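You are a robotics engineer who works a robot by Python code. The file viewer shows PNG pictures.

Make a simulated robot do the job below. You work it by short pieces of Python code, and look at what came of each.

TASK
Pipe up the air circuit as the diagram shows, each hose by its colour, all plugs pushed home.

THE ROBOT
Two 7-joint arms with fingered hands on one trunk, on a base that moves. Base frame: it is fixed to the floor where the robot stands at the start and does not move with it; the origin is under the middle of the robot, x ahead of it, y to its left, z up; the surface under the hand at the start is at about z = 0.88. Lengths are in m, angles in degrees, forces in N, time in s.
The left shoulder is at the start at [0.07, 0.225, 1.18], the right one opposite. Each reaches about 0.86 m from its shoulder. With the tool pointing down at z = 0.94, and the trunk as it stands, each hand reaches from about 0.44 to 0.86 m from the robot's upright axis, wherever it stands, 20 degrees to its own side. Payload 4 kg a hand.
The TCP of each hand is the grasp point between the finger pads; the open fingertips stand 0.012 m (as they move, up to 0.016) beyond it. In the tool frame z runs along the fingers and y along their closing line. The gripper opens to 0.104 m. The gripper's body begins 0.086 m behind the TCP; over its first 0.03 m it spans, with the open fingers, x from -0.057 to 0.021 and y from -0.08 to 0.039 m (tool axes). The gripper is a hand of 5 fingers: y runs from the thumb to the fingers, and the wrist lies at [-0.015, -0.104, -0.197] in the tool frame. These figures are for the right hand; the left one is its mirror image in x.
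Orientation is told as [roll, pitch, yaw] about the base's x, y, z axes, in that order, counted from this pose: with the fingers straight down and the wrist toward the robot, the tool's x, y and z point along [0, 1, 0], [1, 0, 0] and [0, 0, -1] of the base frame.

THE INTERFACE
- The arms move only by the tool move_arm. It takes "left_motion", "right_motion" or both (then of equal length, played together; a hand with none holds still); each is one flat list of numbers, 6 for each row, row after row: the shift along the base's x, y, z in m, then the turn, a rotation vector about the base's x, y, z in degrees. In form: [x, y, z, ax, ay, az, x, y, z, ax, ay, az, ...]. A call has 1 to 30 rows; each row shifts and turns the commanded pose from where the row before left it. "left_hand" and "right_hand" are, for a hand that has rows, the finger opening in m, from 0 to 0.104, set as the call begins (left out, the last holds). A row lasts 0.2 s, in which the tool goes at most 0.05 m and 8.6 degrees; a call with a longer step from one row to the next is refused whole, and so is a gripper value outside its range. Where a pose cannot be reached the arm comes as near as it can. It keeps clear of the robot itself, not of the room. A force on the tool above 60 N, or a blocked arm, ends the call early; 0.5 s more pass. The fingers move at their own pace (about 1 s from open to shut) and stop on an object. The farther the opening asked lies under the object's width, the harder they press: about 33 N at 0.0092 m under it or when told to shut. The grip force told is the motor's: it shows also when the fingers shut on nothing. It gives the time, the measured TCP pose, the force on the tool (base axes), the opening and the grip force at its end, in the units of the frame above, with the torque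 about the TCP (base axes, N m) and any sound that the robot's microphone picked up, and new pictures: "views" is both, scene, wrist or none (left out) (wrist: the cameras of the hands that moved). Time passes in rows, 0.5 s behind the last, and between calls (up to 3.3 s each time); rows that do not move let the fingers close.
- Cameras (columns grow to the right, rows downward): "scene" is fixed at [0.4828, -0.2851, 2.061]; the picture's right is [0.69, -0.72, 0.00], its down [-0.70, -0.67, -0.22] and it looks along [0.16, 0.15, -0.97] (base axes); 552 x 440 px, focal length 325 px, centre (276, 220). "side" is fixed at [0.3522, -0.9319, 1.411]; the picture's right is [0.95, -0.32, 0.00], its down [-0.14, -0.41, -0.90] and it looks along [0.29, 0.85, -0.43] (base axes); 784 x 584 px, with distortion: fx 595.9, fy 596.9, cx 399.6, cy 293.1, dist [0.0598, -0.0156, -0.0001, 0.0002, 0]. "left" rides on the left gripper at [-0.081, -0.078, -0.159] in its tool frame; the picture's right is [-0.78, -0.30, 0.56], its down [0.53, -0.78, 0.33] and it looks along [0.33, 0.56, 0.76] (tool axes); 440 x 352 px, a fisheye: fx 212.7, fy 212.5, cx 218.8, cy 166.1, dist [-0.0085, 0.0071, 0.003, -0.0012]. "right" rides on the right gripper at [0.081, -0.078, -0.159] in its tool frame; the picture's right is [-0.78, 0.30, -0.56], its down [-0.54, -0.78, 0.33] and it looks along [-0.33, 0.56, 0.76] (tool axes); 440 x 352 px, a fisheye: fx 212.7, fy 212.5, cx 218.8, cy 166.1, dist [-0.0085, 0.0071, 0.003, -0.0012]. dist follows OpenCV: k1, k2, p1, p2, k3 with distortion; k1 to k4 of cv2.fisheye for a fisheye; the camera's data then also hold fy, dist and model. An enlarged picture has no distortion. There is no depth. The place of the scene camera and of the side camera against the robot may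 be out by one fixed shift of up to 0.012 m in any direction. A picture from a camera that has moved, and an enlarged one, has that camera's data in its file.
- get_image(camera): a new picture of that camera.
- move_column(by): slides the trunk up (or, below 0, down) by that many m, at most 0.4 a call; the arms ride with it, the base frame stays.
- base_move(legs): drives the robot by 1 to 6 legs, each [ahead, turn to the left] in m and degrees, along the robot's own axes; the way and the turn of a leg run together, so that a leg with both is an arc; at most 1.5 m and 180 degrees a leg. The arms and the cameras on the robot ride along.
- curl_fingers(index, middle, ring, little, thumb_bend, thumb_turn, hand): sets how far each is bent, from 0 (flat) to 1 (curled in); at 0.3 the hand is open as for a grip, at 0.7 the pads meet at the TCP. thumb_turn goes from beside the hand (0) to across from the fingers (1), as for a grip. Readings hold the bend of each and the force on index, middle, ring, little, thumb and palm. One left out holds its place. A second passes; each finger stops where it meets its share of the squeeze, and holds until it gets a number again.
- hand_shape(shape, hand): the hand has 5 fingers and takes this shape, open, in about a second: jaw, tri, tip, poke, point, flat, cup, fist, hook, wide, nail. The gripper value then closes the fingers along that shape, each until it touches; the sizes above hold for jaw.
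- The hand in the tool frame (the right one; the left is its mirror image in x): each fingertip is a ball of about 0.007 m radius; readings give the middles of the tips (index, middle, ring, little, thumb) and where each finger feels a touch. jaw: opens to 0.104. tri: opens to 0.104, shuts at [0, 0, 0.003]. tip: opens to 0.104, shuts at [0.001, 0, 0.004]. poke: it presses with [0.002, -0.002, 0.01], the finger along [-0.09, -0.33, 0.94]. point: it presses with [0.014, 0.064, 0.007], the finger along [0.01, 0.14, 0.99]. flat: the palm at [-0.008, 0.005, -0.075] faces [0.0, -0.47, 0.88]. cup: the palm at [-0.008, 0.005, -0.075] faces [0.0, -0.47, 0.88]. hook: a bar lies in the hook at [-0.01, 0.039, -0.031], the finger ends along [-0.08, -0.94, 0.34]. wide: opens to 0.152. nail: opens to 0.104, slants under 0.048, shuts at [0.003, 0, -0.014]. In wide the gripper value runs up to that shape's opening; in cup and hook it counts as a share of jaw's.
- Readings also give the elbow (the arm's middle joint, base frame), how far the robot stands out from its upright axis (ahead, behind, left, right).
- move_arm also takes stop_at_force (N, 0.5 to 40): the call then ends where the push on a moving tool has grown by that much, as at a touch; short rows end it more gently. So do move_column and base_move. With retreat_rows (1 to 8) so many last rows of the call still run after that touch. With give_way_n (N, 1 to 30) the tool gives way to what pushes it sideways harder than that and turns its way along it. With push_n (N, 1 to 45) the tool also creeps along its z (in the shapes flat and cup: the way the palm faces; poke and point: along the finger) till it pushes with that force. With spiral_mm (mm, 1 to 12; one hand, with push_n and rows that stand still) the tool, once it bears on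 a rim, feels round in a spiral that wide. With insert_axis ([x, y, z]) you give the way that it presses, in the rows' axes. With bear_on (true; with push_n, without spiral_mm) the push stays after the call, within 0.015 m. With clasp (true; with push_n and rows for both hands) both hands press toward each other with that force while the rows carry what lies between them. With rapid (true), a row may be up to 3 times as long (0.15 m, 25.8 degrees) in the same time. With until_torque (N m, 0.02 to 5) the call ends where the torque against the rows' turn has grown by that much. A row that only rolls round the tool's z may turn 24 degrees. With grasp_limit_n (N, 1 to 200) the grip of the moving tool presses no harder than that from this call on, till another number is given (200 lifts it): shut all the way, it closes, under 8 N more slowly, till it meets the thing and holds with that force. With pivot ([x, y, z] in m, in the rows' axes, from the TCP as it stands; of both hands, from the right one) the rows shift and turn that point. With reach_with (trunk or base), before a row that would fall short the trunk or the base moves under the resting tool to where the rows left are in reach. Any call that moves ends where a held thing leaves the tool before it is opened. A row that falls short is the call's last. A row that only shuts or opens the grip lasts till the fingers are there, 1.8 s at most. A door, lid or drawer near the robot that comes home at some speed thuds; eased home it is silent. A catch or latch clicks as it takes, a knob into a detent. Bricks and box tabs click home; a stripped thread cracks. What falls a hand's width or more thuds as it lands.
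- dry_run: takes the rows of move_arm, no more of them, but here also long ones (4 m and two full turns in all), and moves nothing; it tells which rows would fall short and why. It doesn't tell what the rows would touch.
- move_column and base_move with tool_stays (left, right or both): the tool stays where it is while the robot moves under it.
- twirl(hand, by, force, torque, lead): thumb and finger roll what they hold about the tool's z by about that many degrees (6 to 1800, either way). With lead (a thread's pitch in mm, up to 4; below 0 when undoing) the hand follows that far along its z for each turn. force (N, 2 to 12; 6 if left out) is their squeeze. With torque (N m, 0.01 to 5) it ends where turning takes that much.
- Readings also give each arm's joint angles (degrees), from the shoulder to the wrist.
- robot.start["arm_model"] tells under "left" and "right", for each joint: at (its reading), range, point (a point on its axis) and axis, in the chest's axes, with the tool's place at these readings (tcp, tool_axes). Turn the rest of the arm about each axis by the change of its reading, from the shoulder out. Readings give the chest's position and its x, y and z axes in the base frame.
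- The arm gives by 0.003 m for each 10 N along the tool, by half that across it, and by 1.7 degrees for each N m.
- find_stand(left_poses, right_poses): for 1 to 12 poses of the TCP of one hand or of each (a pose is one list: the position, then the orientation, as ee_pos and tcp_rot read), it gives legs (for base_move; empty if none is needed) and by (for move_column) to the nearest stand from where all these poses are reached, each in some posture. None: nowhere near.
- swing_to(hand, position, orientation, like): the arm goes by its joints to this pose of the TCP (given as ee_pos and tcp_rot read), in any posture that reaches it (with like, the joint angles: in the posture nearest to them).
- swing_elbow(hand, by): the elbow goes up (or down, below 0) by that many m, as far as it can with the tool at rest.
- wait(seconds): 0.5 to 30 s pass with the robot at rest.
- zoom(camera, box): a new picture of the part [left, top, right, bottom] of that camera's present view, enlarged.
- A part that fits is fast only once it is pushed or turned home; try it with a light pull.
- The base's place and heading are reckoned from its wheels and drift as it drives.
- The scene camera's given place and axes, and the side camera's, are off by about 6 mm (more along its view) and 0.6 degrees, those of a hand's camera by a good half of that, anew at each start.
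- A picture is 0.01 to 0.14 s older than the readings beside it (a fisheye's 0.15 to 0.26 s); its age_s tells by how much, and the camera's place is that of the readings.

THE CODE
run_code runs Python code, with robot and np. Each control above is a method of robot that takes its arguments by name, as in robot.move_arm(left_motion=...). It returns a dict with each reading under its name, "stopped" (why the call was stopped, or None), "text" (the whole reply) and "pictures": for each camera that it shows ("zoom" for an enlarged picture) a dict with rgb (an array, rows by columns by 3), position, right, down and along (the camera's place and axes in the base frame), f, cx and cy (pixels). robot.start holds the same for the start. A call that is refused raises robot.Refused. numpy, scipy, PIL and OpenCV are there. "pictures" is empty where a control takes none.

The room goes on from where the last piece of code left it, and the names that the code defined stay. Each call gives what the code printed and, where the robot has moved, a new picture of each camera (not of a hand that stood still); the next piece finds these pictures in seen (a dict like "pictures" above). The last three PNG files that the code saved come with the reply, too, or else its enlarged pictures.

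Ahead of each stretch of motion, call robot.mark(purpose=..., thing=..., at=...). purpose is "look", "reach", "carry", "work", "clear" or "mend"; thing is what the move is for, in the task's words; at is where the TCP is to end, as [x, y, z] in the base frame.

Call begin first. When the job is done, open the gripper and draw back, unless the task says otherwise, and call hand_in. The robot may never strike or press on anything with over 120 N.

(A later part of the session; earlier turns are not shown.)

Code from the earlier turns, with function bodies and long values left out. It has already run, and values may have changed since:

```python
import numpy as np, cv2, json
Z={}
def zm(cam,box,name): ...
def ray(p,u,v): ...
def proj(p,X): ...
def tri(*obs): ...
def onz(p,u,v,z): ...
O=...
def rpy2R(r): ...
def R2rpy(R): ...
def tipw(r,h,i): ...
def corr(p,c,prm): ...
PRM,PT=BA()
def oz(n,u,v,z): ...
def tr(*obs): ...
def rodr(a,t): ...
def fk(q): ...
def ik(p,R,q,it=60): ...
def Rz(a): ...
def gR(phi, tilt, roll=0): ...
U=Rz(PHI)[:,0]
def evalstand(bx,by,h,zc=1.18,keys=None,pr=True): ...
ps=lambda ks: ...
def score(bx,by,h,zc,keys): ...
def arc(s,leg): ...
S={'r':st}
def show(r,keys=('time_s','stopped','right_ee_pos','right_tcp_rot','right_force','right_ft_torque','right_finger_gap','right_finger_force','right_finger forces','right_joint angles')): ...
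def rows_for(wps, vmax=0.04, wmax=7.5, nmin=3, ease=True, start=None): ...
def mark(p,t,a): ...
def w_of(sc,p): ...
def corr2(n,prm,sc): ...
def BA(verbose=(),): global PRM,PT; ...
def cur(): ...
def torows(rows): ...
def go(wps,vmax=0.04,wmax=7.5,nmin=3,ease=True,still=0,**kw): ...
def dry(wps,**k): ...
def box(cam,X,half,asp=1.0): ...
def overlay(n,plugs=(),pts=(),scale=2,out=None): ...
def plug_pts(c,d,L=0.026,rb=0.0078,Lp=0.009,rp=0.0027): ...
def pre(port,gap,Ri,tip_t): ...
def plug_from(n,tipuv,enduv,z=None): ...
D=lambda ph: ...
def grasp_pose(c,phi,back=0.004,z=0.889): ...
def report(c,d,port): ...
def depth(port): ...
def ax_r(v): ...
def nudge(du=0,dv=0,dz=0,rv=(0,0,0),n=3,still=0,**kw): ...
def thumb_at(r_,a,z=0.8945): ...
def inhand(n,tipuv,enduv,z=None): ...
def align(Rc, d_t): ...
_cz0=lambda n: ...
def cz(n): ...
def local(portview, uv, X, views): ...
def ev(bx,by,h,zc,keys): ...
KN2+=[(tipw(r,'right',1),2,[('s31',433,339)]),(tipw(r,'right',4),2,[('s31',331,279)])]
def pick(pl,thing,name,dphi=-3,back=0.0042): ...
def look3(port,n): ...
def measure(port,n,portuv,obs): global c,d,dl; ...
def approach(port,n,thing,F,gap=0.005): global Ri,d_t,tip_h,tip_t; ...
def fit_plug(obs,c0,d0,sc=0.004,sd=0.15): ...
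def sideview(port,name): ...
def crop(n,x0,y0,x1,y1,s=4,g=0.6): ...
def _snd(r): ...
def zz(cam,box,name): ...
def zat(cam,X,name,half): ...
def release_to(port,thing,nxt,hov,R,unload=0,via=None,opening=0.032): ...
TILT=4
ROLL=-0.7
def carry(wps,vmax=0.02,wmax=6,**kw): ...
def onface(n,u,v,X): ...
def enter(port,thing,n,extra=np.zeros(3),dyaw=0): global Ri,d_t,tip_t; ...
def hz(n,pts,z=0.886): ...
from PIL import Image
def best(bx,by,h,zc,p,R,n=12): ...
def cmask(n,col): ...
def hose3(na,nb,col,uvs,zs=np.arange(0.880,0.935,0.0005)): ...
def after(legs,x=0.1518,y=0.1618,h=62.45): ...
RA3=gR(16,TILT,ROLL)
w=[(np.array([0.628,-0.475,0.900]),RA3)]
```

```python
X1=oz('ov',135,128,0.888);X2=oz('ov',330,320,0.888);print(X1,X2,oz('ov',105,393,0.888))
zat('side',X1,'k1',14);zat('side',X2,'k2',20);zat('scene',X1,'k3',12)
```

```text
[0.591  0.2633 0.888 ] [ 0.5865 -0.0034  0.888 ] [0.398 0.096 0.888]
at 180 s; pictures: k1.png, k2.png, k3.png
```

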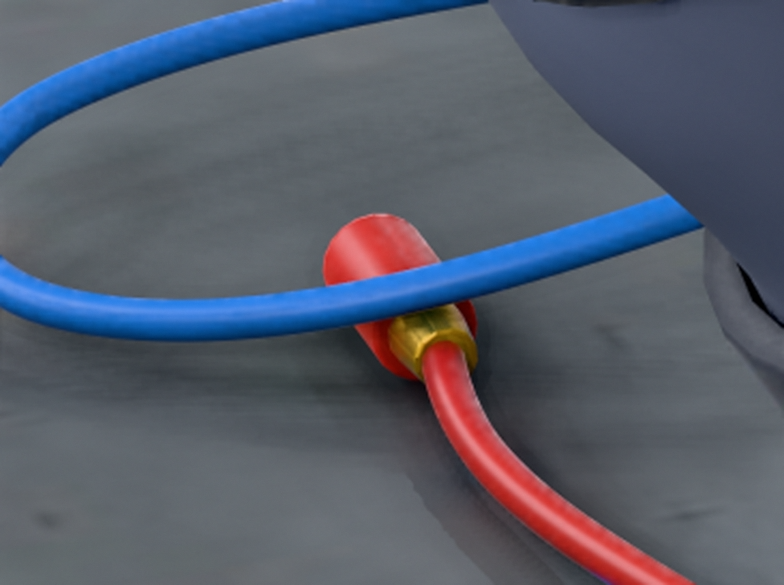

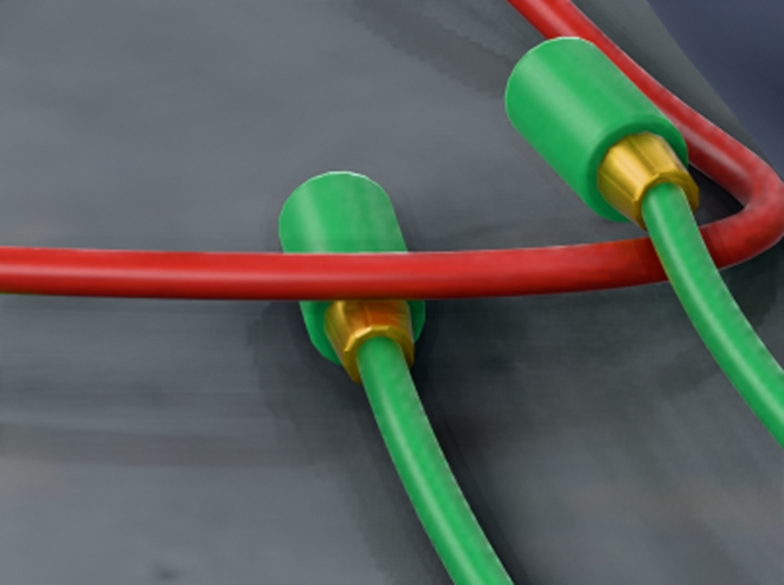

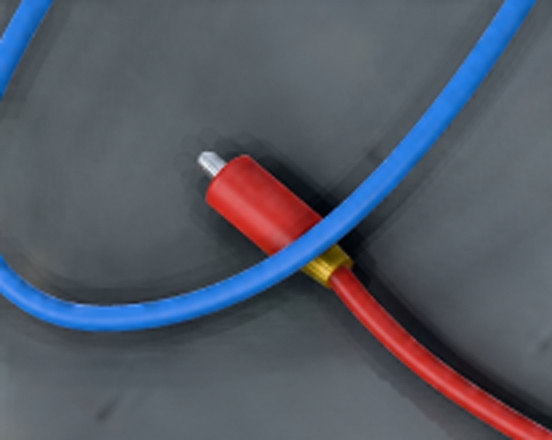

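```python
w=[(np.array([0.655,-0.522,0.897]),gR(20,TILT,ROLL))]
r=go(w,vmax=0.012)
zz('side',[230,225,450,400],'kn');zat('scene',np.array([0.60,0.08,0.89]),'ov',55)
```

```text
rows 7
{'time_s': 181.4, 'stopped': None, 'ee_pos': [0.6447, -0.5373, 0.8959], 'tcp_rot': [3.9, -0.6, -71.4], 'force': [0.2, 0.5, 0.8], 'ft_torque': [-0.01, -0.01, -0.01], 'finger_gap': 0.0063, 'finger_force': 0.1, 'finger forces': [0.0, 0.0, 0.1, 0.0, 0.0, 0.1], 'joint angles': [33.3, 108.1, -100.7, 79.3, -120.6, 26.1, -59.6]}
  > right joints allow a turn about the tool's z of: [80.0, -80.0]
  world [ 0.6552 -0.5229  0.8959] err mm [ 0.2 -0.9 -1.1]
at 182 s; pictures: scene, right, side, kn.png, ov.png
```

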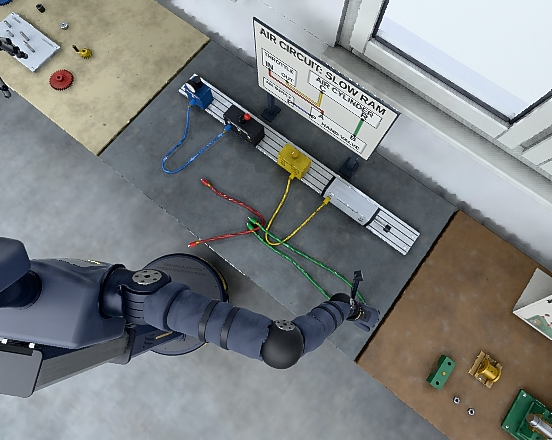

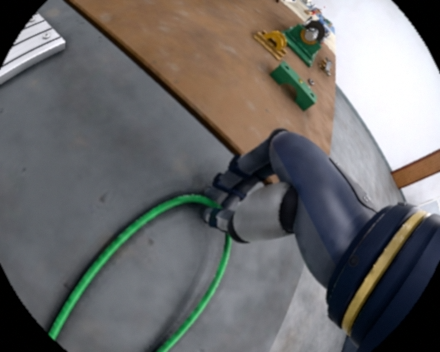

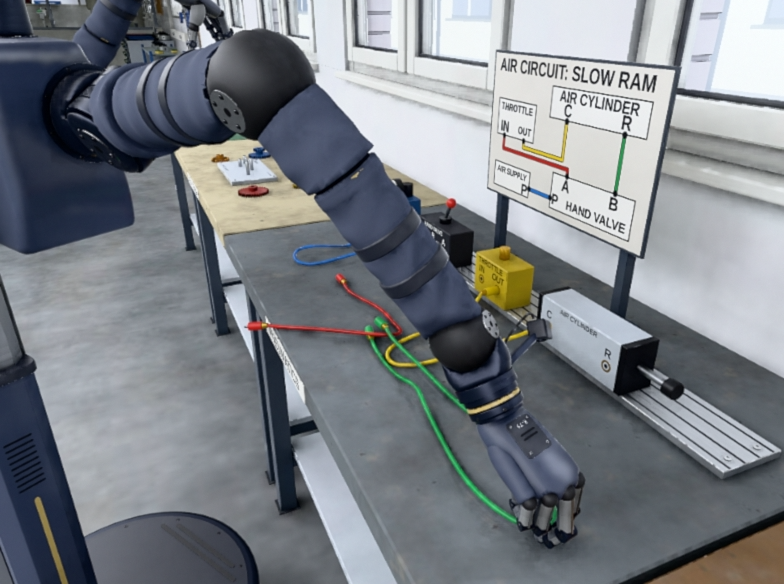

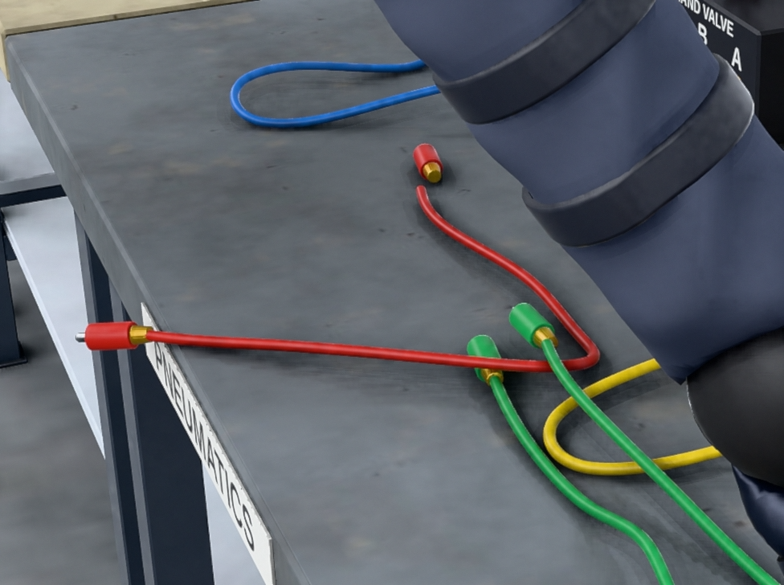

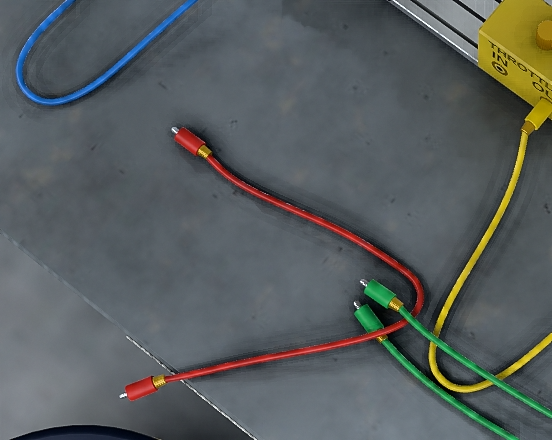

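```python
X1=oz('ov',190,141,0.888)
zat('scene',X1,'k3',12);zat('side',X1,'k1',14);zat('scene',np.array([0.6,-0.035,0.89]),'k2',14)
```

```text
at 182 s; pictures: k3.png, k1.png, k2.png
```

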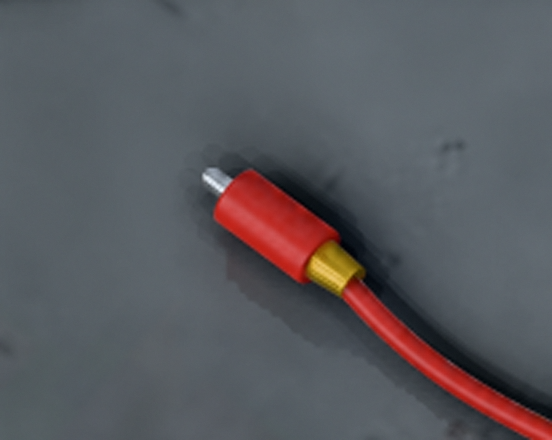

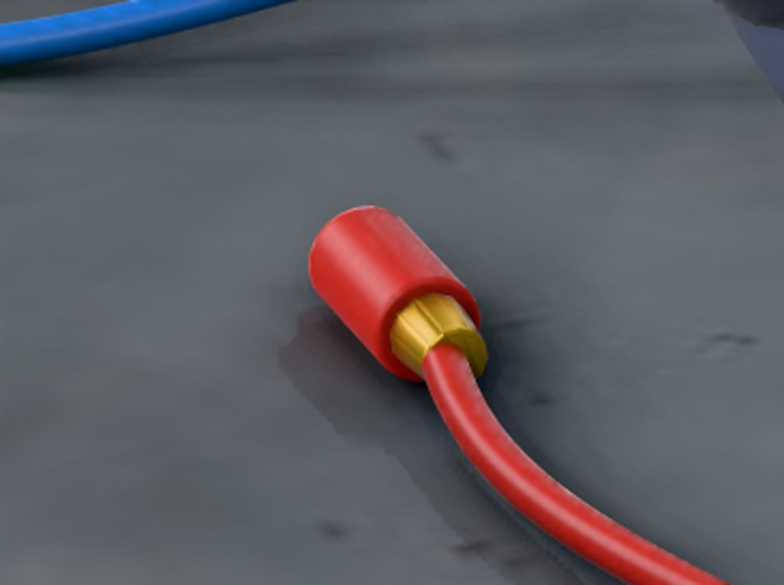

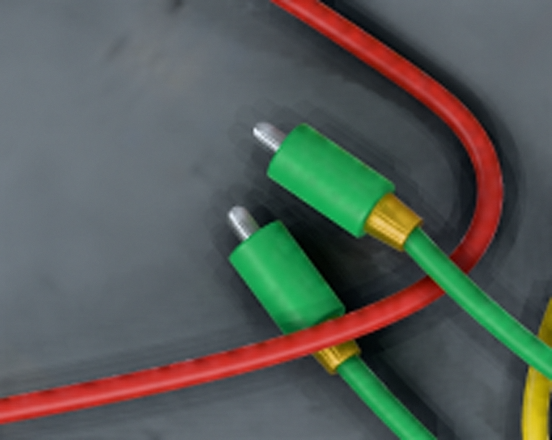

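```python
r1=plug_from('k3',(206,173),(353,286))
p,R=grasp_pose(*r1);R=gR(r1[1]-3,TILT,ROLL)
pc,Rc=cur()
w=[(pc+[0,0.004,0.03],Rc),(np.array([0.63,-0.2,0.975]),gR(48,TILT,ROLL)),(p+[0.005,-0.06,0.06],gR(r1[1]-8,TILT,ROLL)),(p+[0,0,0.028],R)]
dry(w,vmax=0.045)
mark('clear','green hose',pc+[0,0,0.03])
r=show(robot.move_arm(right_motion=[0.]*6*2,right_hand=0.032));print(r['right_shape'],r['right_bend'])
mark('reach','red hose plug',p)
r=go(w,vmax=0.045)
zz('right',[152,160,242,250],'rw')
```

```text
plug [0.5983 0.1943 0.8882] phi 95.7 len 0.0457
rows 19
every row is in reach
right fingertips at the last pose, as now bent (base frame): [[0.611, 0.183, 0.912], [0.607, 0.166, 0.914], [0.594, 0.147, 0.977], [0.593, 0.136, 0.981], [0.591, 0.177, 0.913]]
{'time_s': 182.8, 'stopped': None, 'ee_pos': [0.6446, -0.5369, 0.8959], 'tcp_rot': [3.9, -0.6, -71.4], 'force': [0.7, -0.4, 0.0], 'ft_torque': [0.0, 0.02, -0.01], 'finger_gap': 0.0332, 'finger_force': 0.1, 'finger forces': [0.0, 0.1, 0.1, 0.0, 0.0, 0.1], 'joint angles': [33.3, 108.2, -100.7, 79.4, -120.8, 26.2, -59.4]}
  > right_mean force: [0.13, 0.05, 0.06]
  > right joints allow a turn about the tool's z of: [80.0, -80.0]
tri [0.58, 0.58, 0.95, 0.96, 0.57, 1.0]
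rows 19
{'time_s': 187.2, 'stopped': None, 'ee_pos': [0.6004, 0.1765, 0.9184], 'tcp_rot': [3.9, -0.3, 1.9], 'force': [-0.2, 0.0, -1.0], 'ft_torque': [0.0, 0.02, -0.03], 'finger_gap': 0.0332, 'finger_force': 0.1, 'finger forces': [0.0, 0.0, 0.0, 0.0, 0.1, 0.0], 'joint angles': [46.8, 47.8, -71.3, 121.4, -158.9, 94.6, -80.0]}
  > right joints allow a turn about the tool's z of: [280.0, -80.0]
  world [0.5978 0.1899 0.9184] err mm [-0.8 -0.3  1.4]
at 187 s; pictures: scene, right, side, rw.png
```

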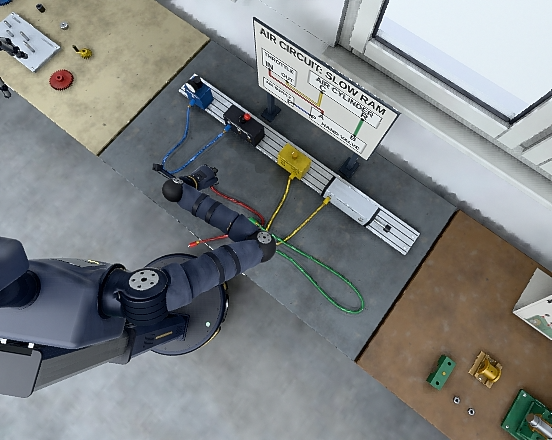

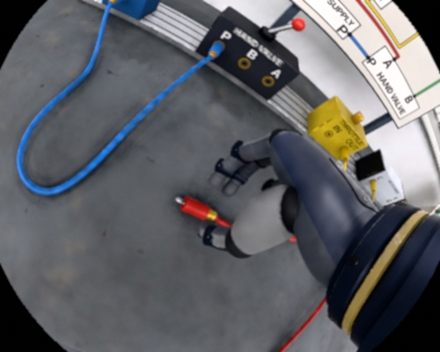

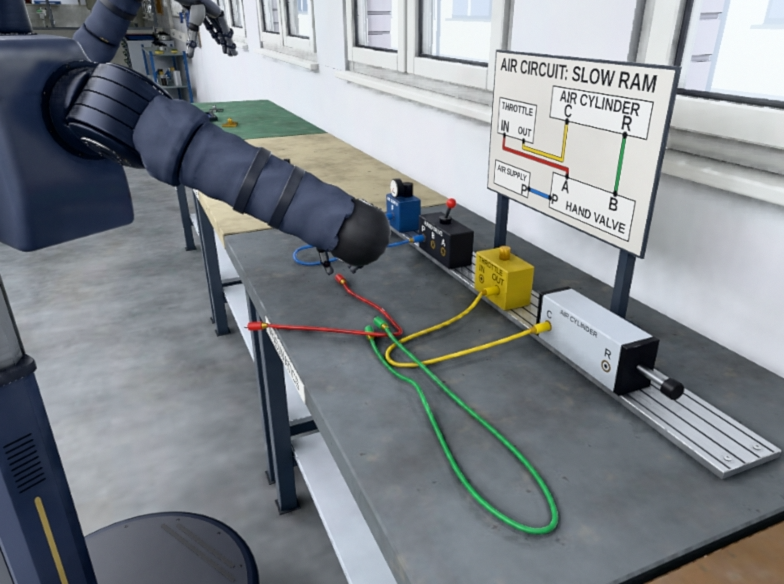

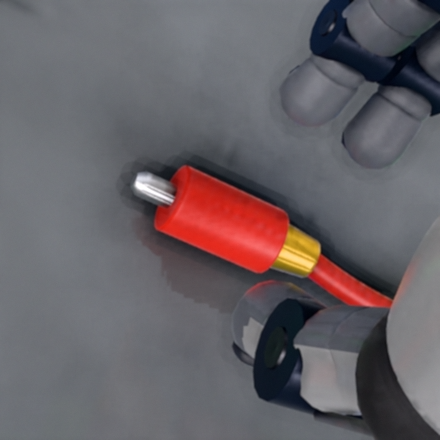

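```python
zz('right',[228,45,288,105],'cB3');print(S['r']['right_elbow'],S['r']['right_fingertips']);zat('side',cur()[0]-[0,0,0.012],'cs3',22)
```

```text
[0.5465, -0.1624, 1.1126] [[0.0089, 0.0231, 0.004], [-0.0086, 0.0227, 0.0041], [-0.0251, -0.0069, -0.0544], [-0.0369, -0.0076, -0.062], [-0.0001, -0.0239, 0.0029]]
at 187 s; pictures: cB3.png, cs3.png
```

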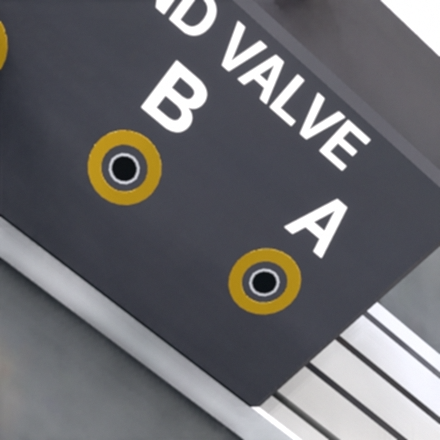

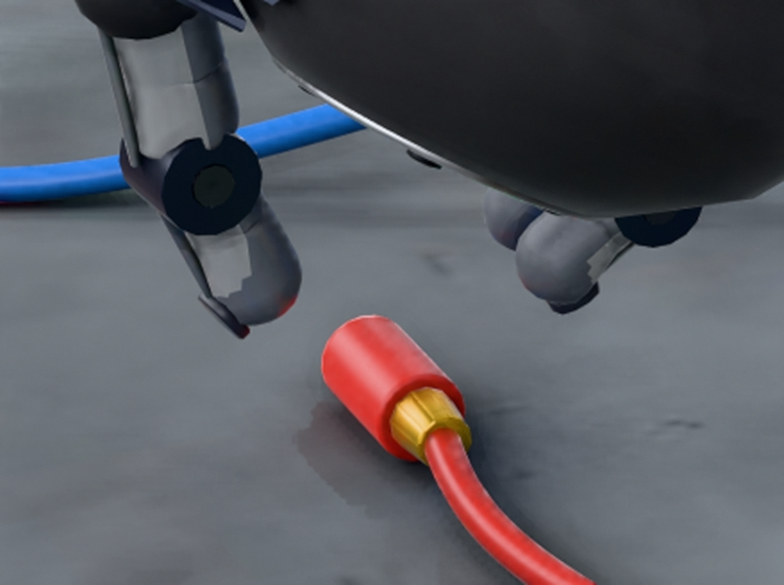

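```python
print(KN2[-1])
O['B'].append(('cB3',124.5,167.5));O['A'].append(('cB3',264.5,281.5))
r=S['r'];Rr=rpy2R(r['right_tcp_rot']);ft=np.array(r['right_fingertips']);pe=np.array(r['right_ee_pos'])
KN2.append((pe+Rr@ft[4],3,[('cs3',258,280)]));KN2.append((pe+Rr@ft[1],3,[('cs3',560,258)]))
PT0=dict(PT);BA(['B','A','R'])
print({k:((PT[k]-PT0[k])*1e3).round(1).tolist() for k in ['A','B','IN','R']})
print(plug_from('k3',(206,173),(353,286)));r1=plug_from('rw',(136,183),(316,260));print(cur()[0])
```

```text
(array([0.7014, 0.0717, 0.9605]), 2, [('s31', 331, 279)])
cost 26.2 246 {0: [0.0, 0.0, 0.0], 1: [-0.06, 5.98, 0.42], 2: [-0.24, 13.12, 1.04], 3: [-1.01, 9.91, 0.13]}
B [0.8197 0.2306 0.9257] [('s_comp1', [-0.5, -0.2]), ('t_c1', [1.0, 0.5]), ('l_c1', [0.1, 0.2]), ('r_c1', [1.2, 0.4]), ('r31a', [-0.2, 0.1]), ('cB3', [0.1, 0.0])]
A [0.8248 0.1831 0.9252] [('s_comp1', [-0.5, 0.4]), ('t_c1', [0.6, -0.2]), ('l_c1', [0.4, -0.1]), ('r_c1', [-1.1, -0.0]), ('r31a', [0.4, 0.1]), ('s31', [0.2, -0.3]), ('cB3', [-0.7, -1.0])]
R [ 0.8761 -0.3193  0.9243] [('s_cyl', [-0.1, 0.4]), ('t_c2', [0.4, -0.4]), ('r3p', [-1.5, -0.6]), ('t5', [-0.1, 0.2]), ('cR3', [0.3, -0.2])]
{'A': [-1.2, -0.7, 1.2], 'B': [-1.2, -0.9, 1.2], 'IN': [-1.0, 0.1, 0.8], 'R': [-0.4, 1.2, -0.2]}
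plug [0.5979 0.1942 0.8882] phi 95.7 len 0.0456
(array([0.5979, 0.1942, 0.8882]), 95.7347410790845)
plug [0.5974 0.1941 0.8882] phi 97.4 len 0.0459
[0.599  0.1864 0.9184]
at 187 s; pictures: none, as the robot has not moved
```

```python
r1=(r1[0],96.5)
pick(r1,'red hose plug','r40')
zat('side',cur()[0],'s40',22)
```

```text
rows 6
{'time_s': 189.2, 'stopped': "stopped in row 6 (right hand): the force on the tool changed by as much as was asked; the commanded pose now lies on the row's line, as far along as the tool got", 'ee_pos': [0.5993, 0.181, 0.8923], 'tcp_rot': [4.0, -0.8, 3.4], 'force': [0.8, -0.4, 0.1], 'ft_torque': [0.01, 0.01, -0.04], 'finger_gap': 0.0333, 'finger_force': 0.1, 'finger forces': [0.0, 0.1, 0.1, 0.0, 0.4, 0.0], 'joint angles': [45.1, 47.0, -73.6, 118.8, -162.3, 91.1, -79.7]}
  > right_touch: [-, -, -, -, [0.0022, -0.0276, 0.0117]]
  > right joints allow a turn about the tool's z of: [280.0, -80.0]
  > stopped in row 6 (right hand): the force on the tool changed by as much as was asked; the commanded pose now lies on the row's line, as far along as the tool got
  world [0.5979 0.1909 0.8923] err mm [0.1 0.9 1.1]
{'time_s': 190.9, 'stopped': None, 'ee_pos': [0.5997, 0.1784, 0.8932], 'tcp_rot': [4.0, -0.9, 3.4], 'force': [-0.1, -0.9, 1.4], 'ft_torque': [0.01, 0.0, -0.03], 'finger_gap': 0.0098, 'finger_force': 11.7, 'finger forces': [4.5, 8.5, 0.1, 0.0, 11.5, 0.1], 'joint angles': [45.0, 47.1, -73.6, 119.0, -162.4, 91.3, -79.6]}
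  > right_mean force: [0.23, -0.23, 0.98]
  > right_touch: [[0.0085, 0.0061, 0.0049], [-0.0087, 0.0082, 0.0063], -, -, [-0.0008, -0.0073, 0.0034]]
  > right joints allow a turn about the tool's z of: [280.0, -80.0]
[[0.0084, 0.0119, 0.0039], [-0.0086, 0.0127, 0.0047], [-0.0255, -0.0078, -0.0571], [-0.0355, -0.0081, -0.0647], [0.0002, -0.0124, 0.0032]] [0.5983 0.1883 0.8932]
at 191 s; pictures: scene, right, side, r40.png, s40.png
```

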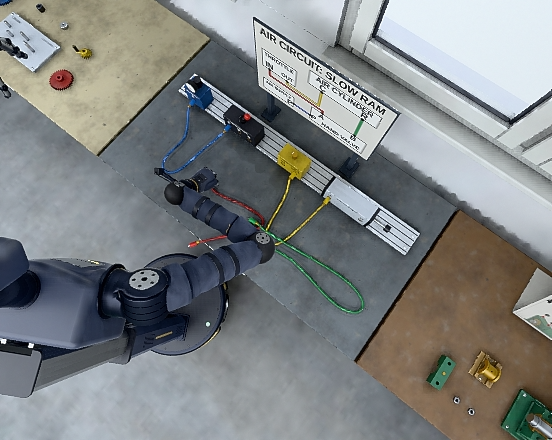

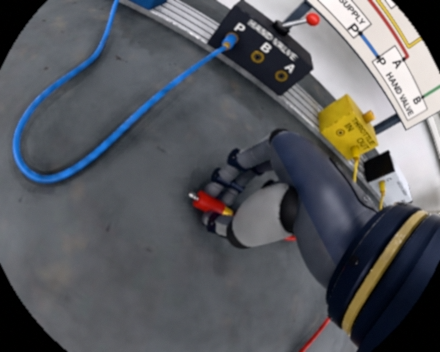

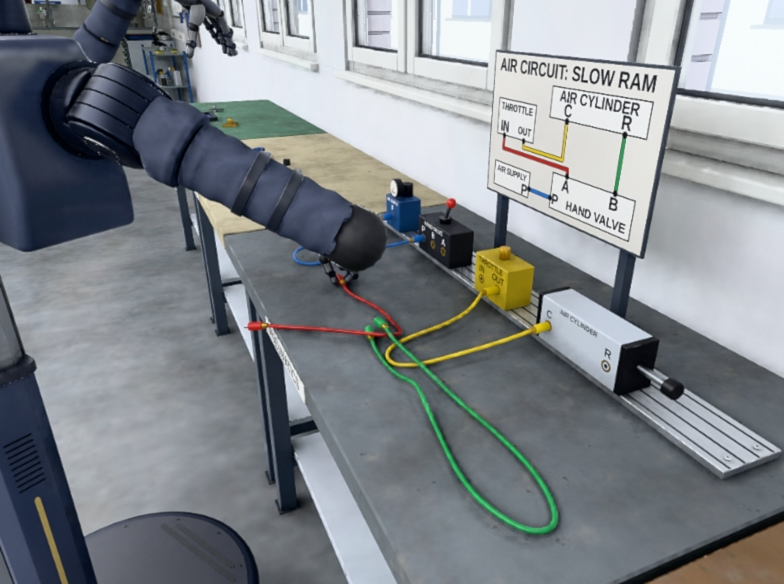

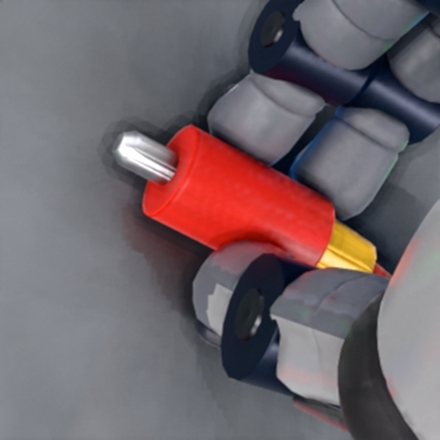

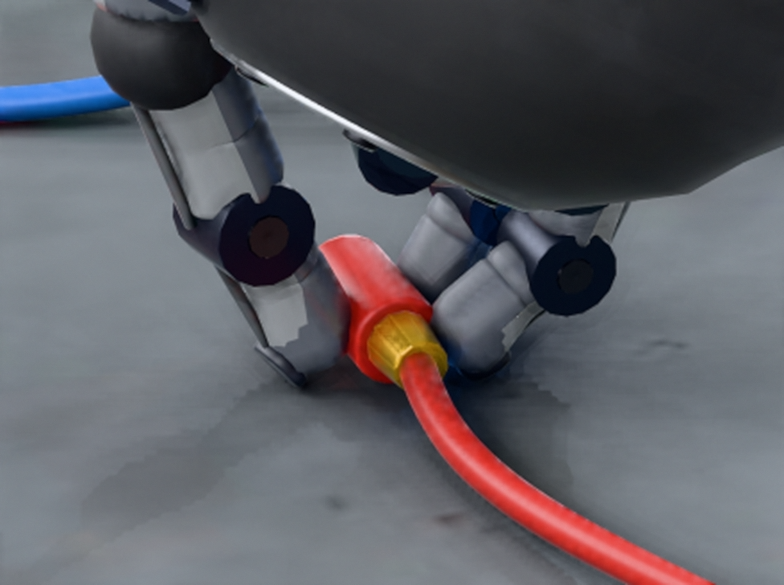

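```python
tip_t,d_t=inhand('r40',(118,145),(371,262));print(tip_t,d_t)
pc,Rc=cur();Ri=align(Rc,d_t);print(R2rpy(Ri))
mark('carry','red hose plug to throttle IN',pre('IN',0.03,Ri,tip_t))
w=[(np.array([0.612,0.225,0.912]),gR(82,TILT,ROLL)),(np.array([0.655,0.243,0.928]),gR(62,TILT,ROLL)),(np.array([0.715,0.21,0.934]),gR(42,TILT,ROLL))]
r=carry(w,vmax=0.015)
zz('right',[172,170,242,240],'r41');zz('side',[230,225,490,420],'kn')
```

```text
plug [0.5972 0.1937 0.8882] phi 98.2 len 0.0461
[ 0.0269 -0.0026  0.0069] [ 0.9943 -0.0818  0.0682]
[  4.      -0.9    -89.0426]
rows 16
{'time_s': 194.5, 'stopped': None, 'ee_pos': [0.7149, 0.2003, 0.9324], 'tcp_rot': [4.2, -0.6, -48.1], 'force': [0.4, -0.1, -0.3], 'ft_torque': [0.02, -0.01, 0.03], 'finger_gap': 0.0098, 'finger_force': 11.9, 'finger forces': [5.4, 5.0, 0.0, 0.1, 10.7, 0.1], 'joint angles': [75.1, 31.7, -93.1, 83.6, -130.2, 102.8, -42.8]}
  > right_touch: [[0.009, 0.0074, 0.0043], [-0.007, 0.0073, 0.0039], -, -, [0.0008, -0.0071, 0.0041]]
  > right joints allow a turn about the tool's z of: [240.0, -110.0]
  world [0.7134 0.2105 0.9324] err mm [-1.6  0.5 -1.6] [[0.0088, 0.0123, 0.0036], [-0.0094, 0.0115, 0.0043], [-0.0249, -0.0038, -0.0642], [-0.0371, -0.0065, -0.0704], [0.0008, -0.0127, 0.0029]]
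at 195 s; pictures: scene, right, side, r41.png, kn.png
```

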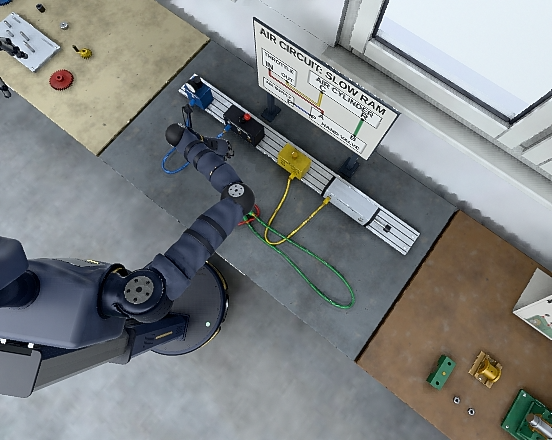

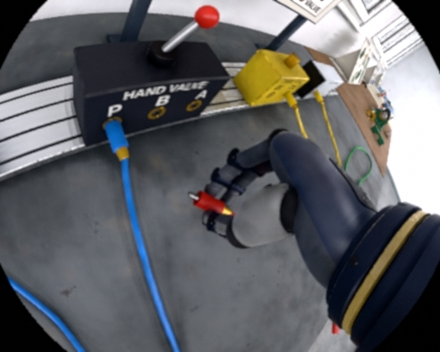

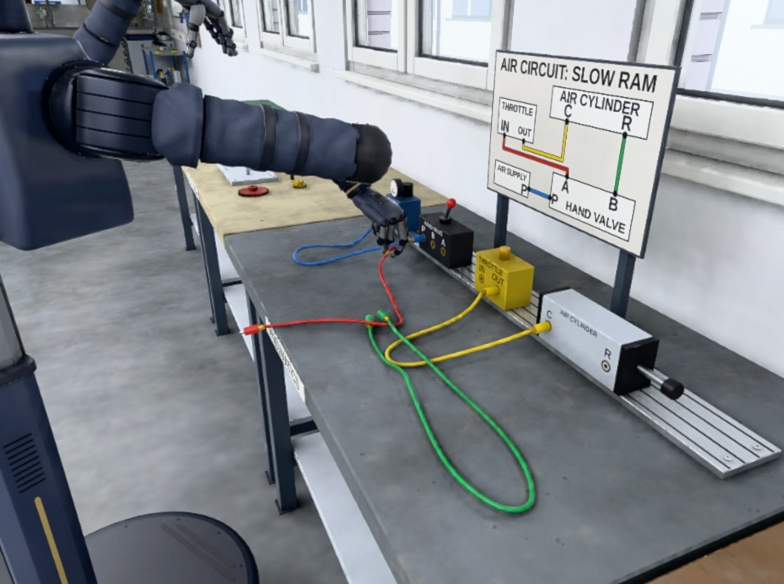

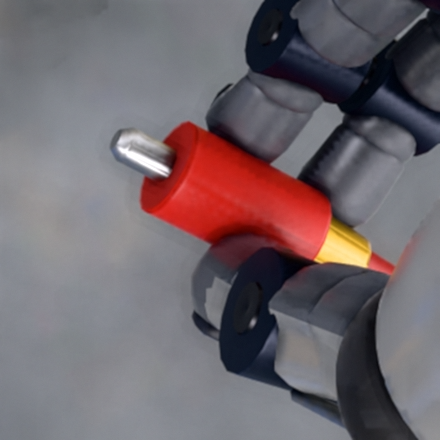

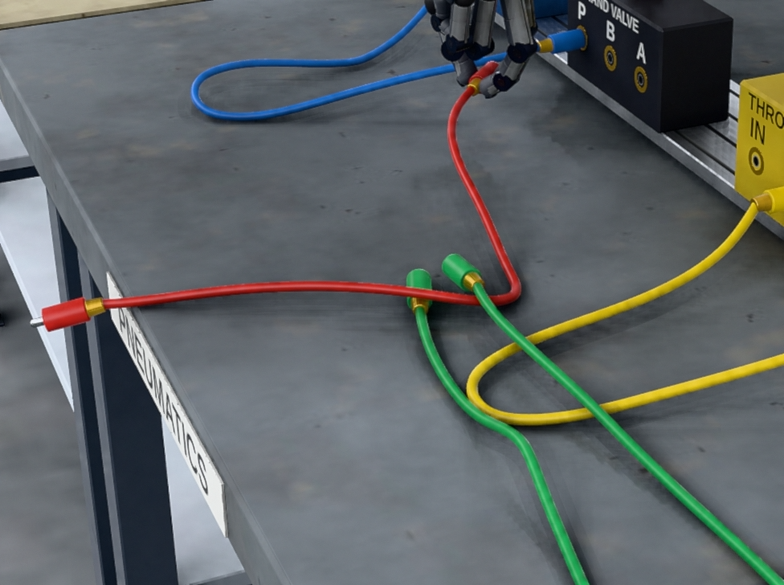

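```python
BX,BY,BH=0.085,0.086,34.9
print(S['r']['text'].split('trunk travel')[1][:150])
for pos,ph in (((0.41,0.06),165),((0.46,0.06),160),((0.52,0.06),150),((0.56,0.10),135)):
    for zc in (1.27,1.44):
        p,R=grasp_pose(np.array([*pos,0.888]),ph)
        print(pos,ph,zc,best(BX,BY,BH,zc,p,R,n=16))
zat('scene',np.array([0.56,0.03,0.89]),'ov',55)
```

```text
left (down, up): [-0.766, 0.174]
robot x, y, heading: [0.0862, 0.0792, 34.8]
stands out: [0.647, 0.27, 0.49, 0.451]
chest position: [0.0865, 0.0757, 
(0.41, 0.06) 165 1.27 []
(0.41, 0.06) 165 1.44 [(30, [27.0, 65.0, -100.0, 114.0, -28.0, -25.0, 83.0], [0.49, -0.26, 1.3]), (30, [-36.0, 9.0, 8.0, 114.0, -134.0, 56.0, 124.0], [0.16, -0.21, 1.17]), (16, [34.0, 65.0, -109.0, 114.0, 148.0, 27.0, -91.0], [0.51, -0.25, 1.31])]
(0.46, 0.06) 160 1.27 [(5, [25.0, 88.0, -75.0, 139.0, 18.0, -29.0, 50.0], [0.47, -0.32, 1.24]), (5, [-27.0, 9.0, 21.0, 139.0, -135.0, 87.0, 144.0], [0.19, -0.18, 0.97]), (5, [-28.0, 10.0, 20.0, 139.0, -134.0, 86.0, 145.0], [0.2, -0.19, 0.98])]
(0.46, 0.06) 160 1.44 [(34, [32.0, 67.0, -100.0, 110.0, -26.0, -22.0, 87.0], [0.5, -0.26, 1.31]), (30, [-30.0, 10.0, 10.0, 110.0, -134.0, 57.0, 128.0], [0.19, -0.19, 1.15]), (22, [-27.0, -1.0, 19.0, 110.0, -137.0, 66.0, 118.0], [0.16, -0.14, 1.14])]
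(0.52, 0.06) 150 1.27 [(11, [40.0, 87.0, -85.0, 133.0, 23.0, -30.0, 55.0], [0.48, -0.31, 1.24]), (11, [-4.0, 86.0, -39.0, 133.0, -153.0, 31.0, -131.0], [0.47, -0.32, 1.23]), (11, [-18.0, 6.0, 24.0, 133.0, -140.0, 90.0, 148.0], [0.23, -0.14, 0.95])]
(0.52, 0.06) 150 1.44 [(39, [37.0, 67.0, -101.0, 105.0, -22.0, -22.0, 95.0], [0.51, -0.25, 1.32]), (26, [-23.0, 7.0, 15.0, 105.0, -138.0, 59.0, 134.0], [0.21, -0.16, 1.13]), (25, [-21.0, 3.0, 19.0, 105.0, -139.0, 62.0, 129.0], [0.2, -0.14, 1.13])]
(0.56, 0.1) 135 1.27 [(14, [54.0, 78.0, -94.0, 130.0, 19.0, -44.0, 73.0], [0.51, -0.28, 1.22]), (13, [-7.0, 64.0, -23.0, 130.0, -151.0, 54.0, -136.0], [0.44, -0.3, 1.12]), (9, [10.0, 73.0, -44.0, 130.0, -155.0, 49.0, -122.0], [0.48, -0.3, 1.17])]
(0.56, 0.1) 135 1.44 [(41, [45.0, 60.0, -106.0, 102.0, -13.0, -34.0, 102.0], [0.53, -0.21, 1.31]), (9, [-14.0, -6.0, 21.0, 102.0, -155.0, 58.0, 142.0], [0.21, -0.07, 1.12])]
at 195 s; pictures: ov.png
```

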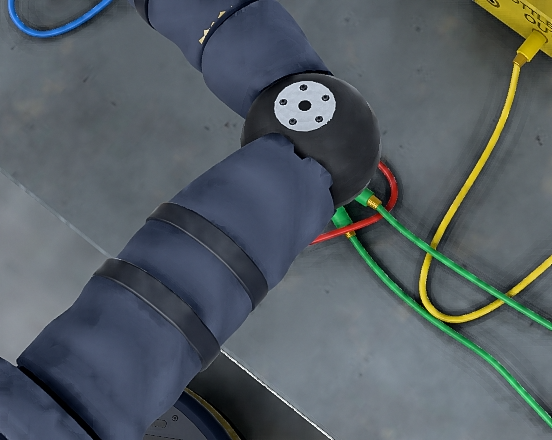

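```python
tgt=pre('IN',0.062,Ri,tip_t)
w=[(np.array([0.748,0.15,0.936]),gR(24,TILT,ROLL)),(tgt+[0.002,0.05,0.003],Rz(6)@Ri),(tgt,Ri)]
r=go(w,vmax=0.02)
look3('IN','42')
```

```text
rows 13
{'time_s': 197.6, 'stopped': None, 'ee_pos': [0.7529, 0.0065, 0.9315], 'tcp_rot': [3.9, -1.0, -89.1], 'force': [-0.1, 0.1, 0.8], 'ft_torque': [-0.01, 0.01, 0.04], 'finger_gap': 0.0099, 'finger_force': 12.2, 'finger forces': [5.5, 5.5, 0.1, 0.1, 10.8, 0.1], 'joint angles': [76.9, 51.5, -94.9, 82.5, -114.7, 107.5, -23.2]}
  > right_touch: [[0.0092, 0.0074, 0.0039], [-0.0068, 0.0072, 0.004], -, -, [0.0009, -0.0069, 0.0038]]
  > right joints allow a turn about the tool's z of: [210.0, -130.0]
  world [0.7519 0.0168 0.9315] err mm [-0.4  0.8  1.6]
at 198 s; pictures: scene, right, side, r42.png, r42p.png, s42.png
```

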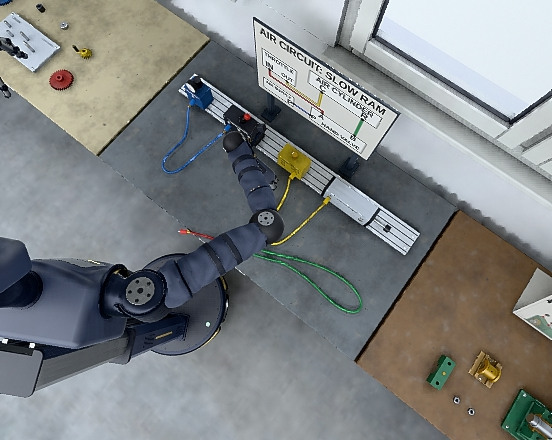

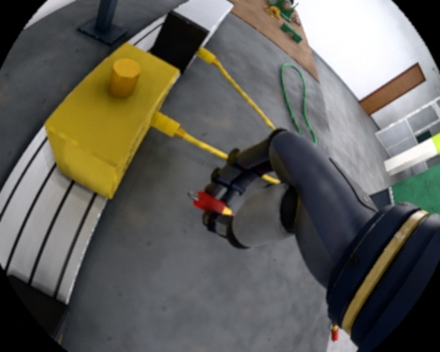

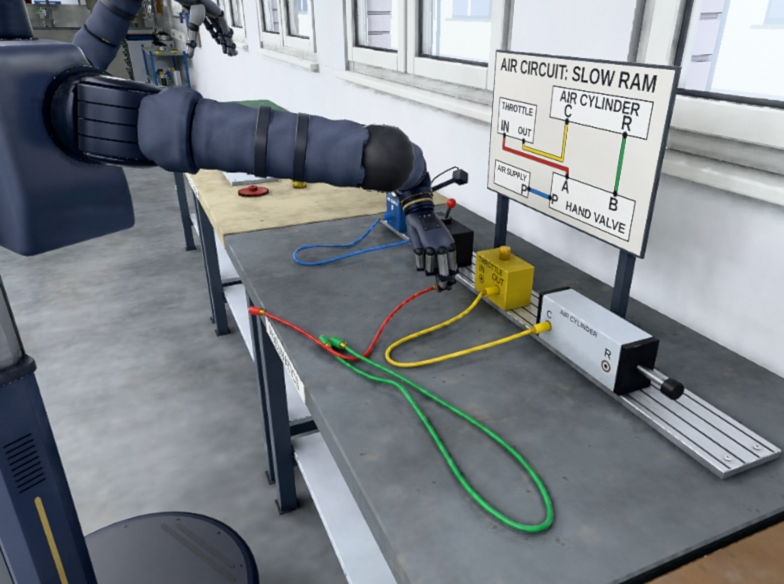

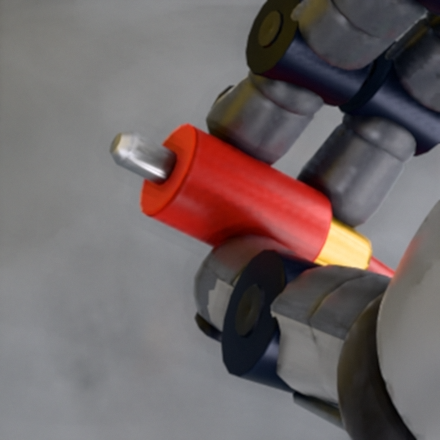

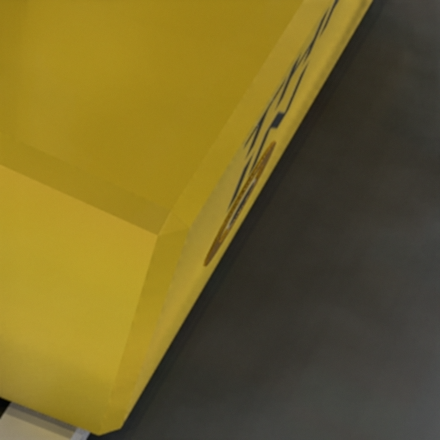

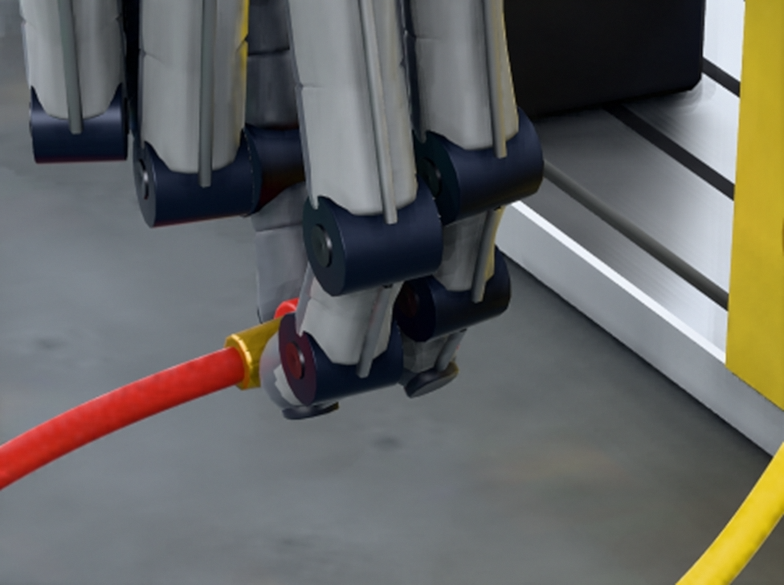

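```python
zz('right',[180,180,240,230],'r42b')
Image.fromarray(cv2.resize(Z['r42']['rgb'],None,fx=3,fy=3,interpolation=cv2.INTER_CUBIC)[250:1000,250:1300]).save('a.png')
zat('side',cur()[0]+0.002*U-[0,0,0.005],'s42b',11)
```

```text
at 198 s; pictures: r42b.png, a.png, s42b.png
```

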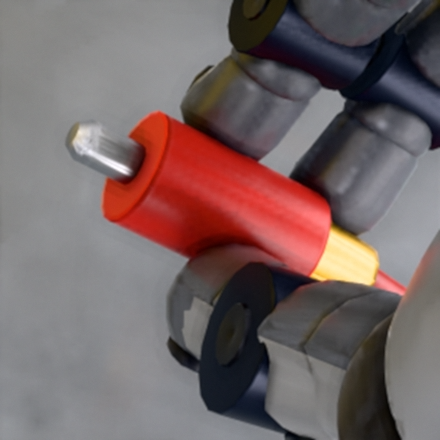

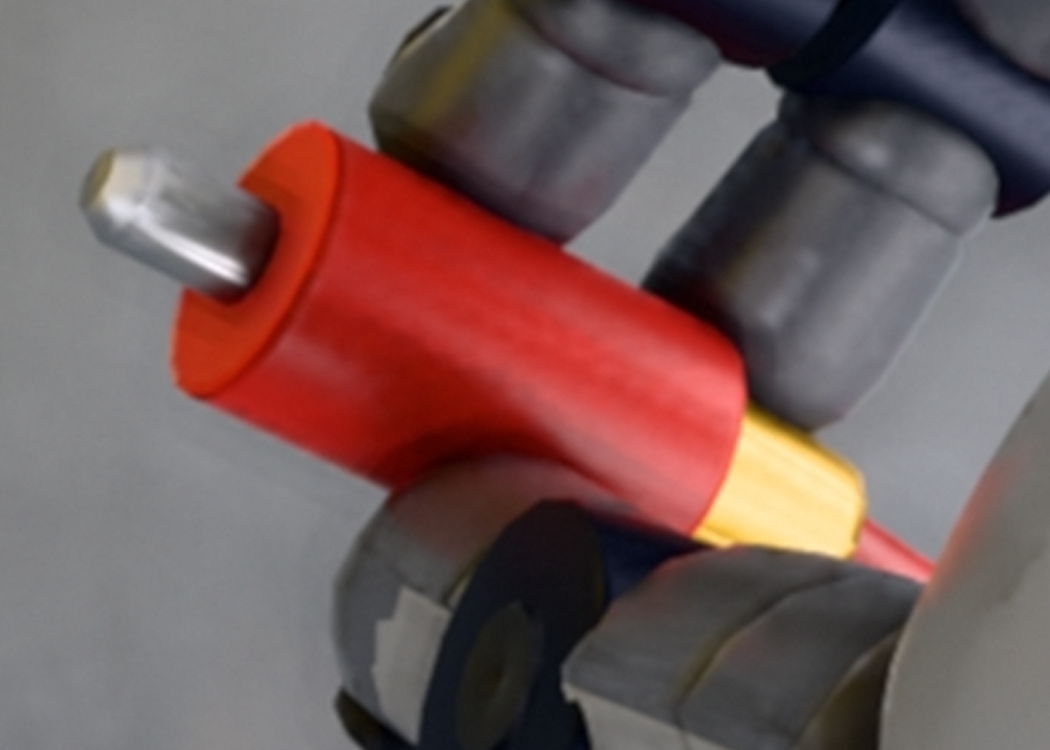

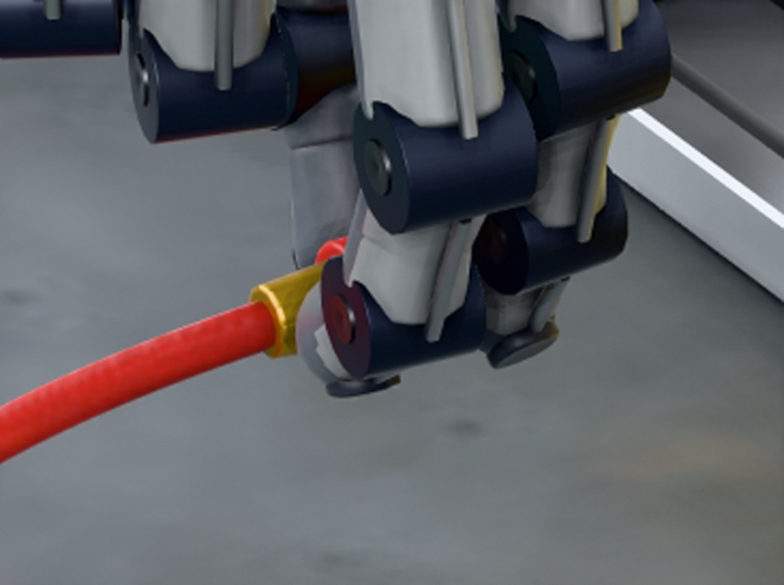

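```python
obs=[('r','ax',116,144.3,0.022),('r','ax',167.7,170,0.013),('r','sil',216.7,138.3),('r','sil',296.7,179),('r','sil',155,217.3),('r','sil',211.7,245.7),('s','ax',236,362,-0.0235),('s','top',293,299,0.0078)]
measure('IN','42',(240,204),obs)
```

```text
hand offset (u,v) mm [-1.  2.]
res [ 1.2 -0.6 -0.4  0.8 -0.  -0.3  0.1 -0.7  0.3 -0.1 -0.5  0.3 -2.  -1.3
 -2.2 -2.  -0.   0.2  0.4 -0.7] side u shift -0.9
tip-port (u,v,z) mm [-60.   -0.2   0.3] heading 3.4 pitch up 0.0 tool tip [ 0.0292 -0.0018  0.0083] tool d [ 0.9969 -0.0423  0.067 ]
at 198 s; pictures: r42_o.png, s42_o.png
```

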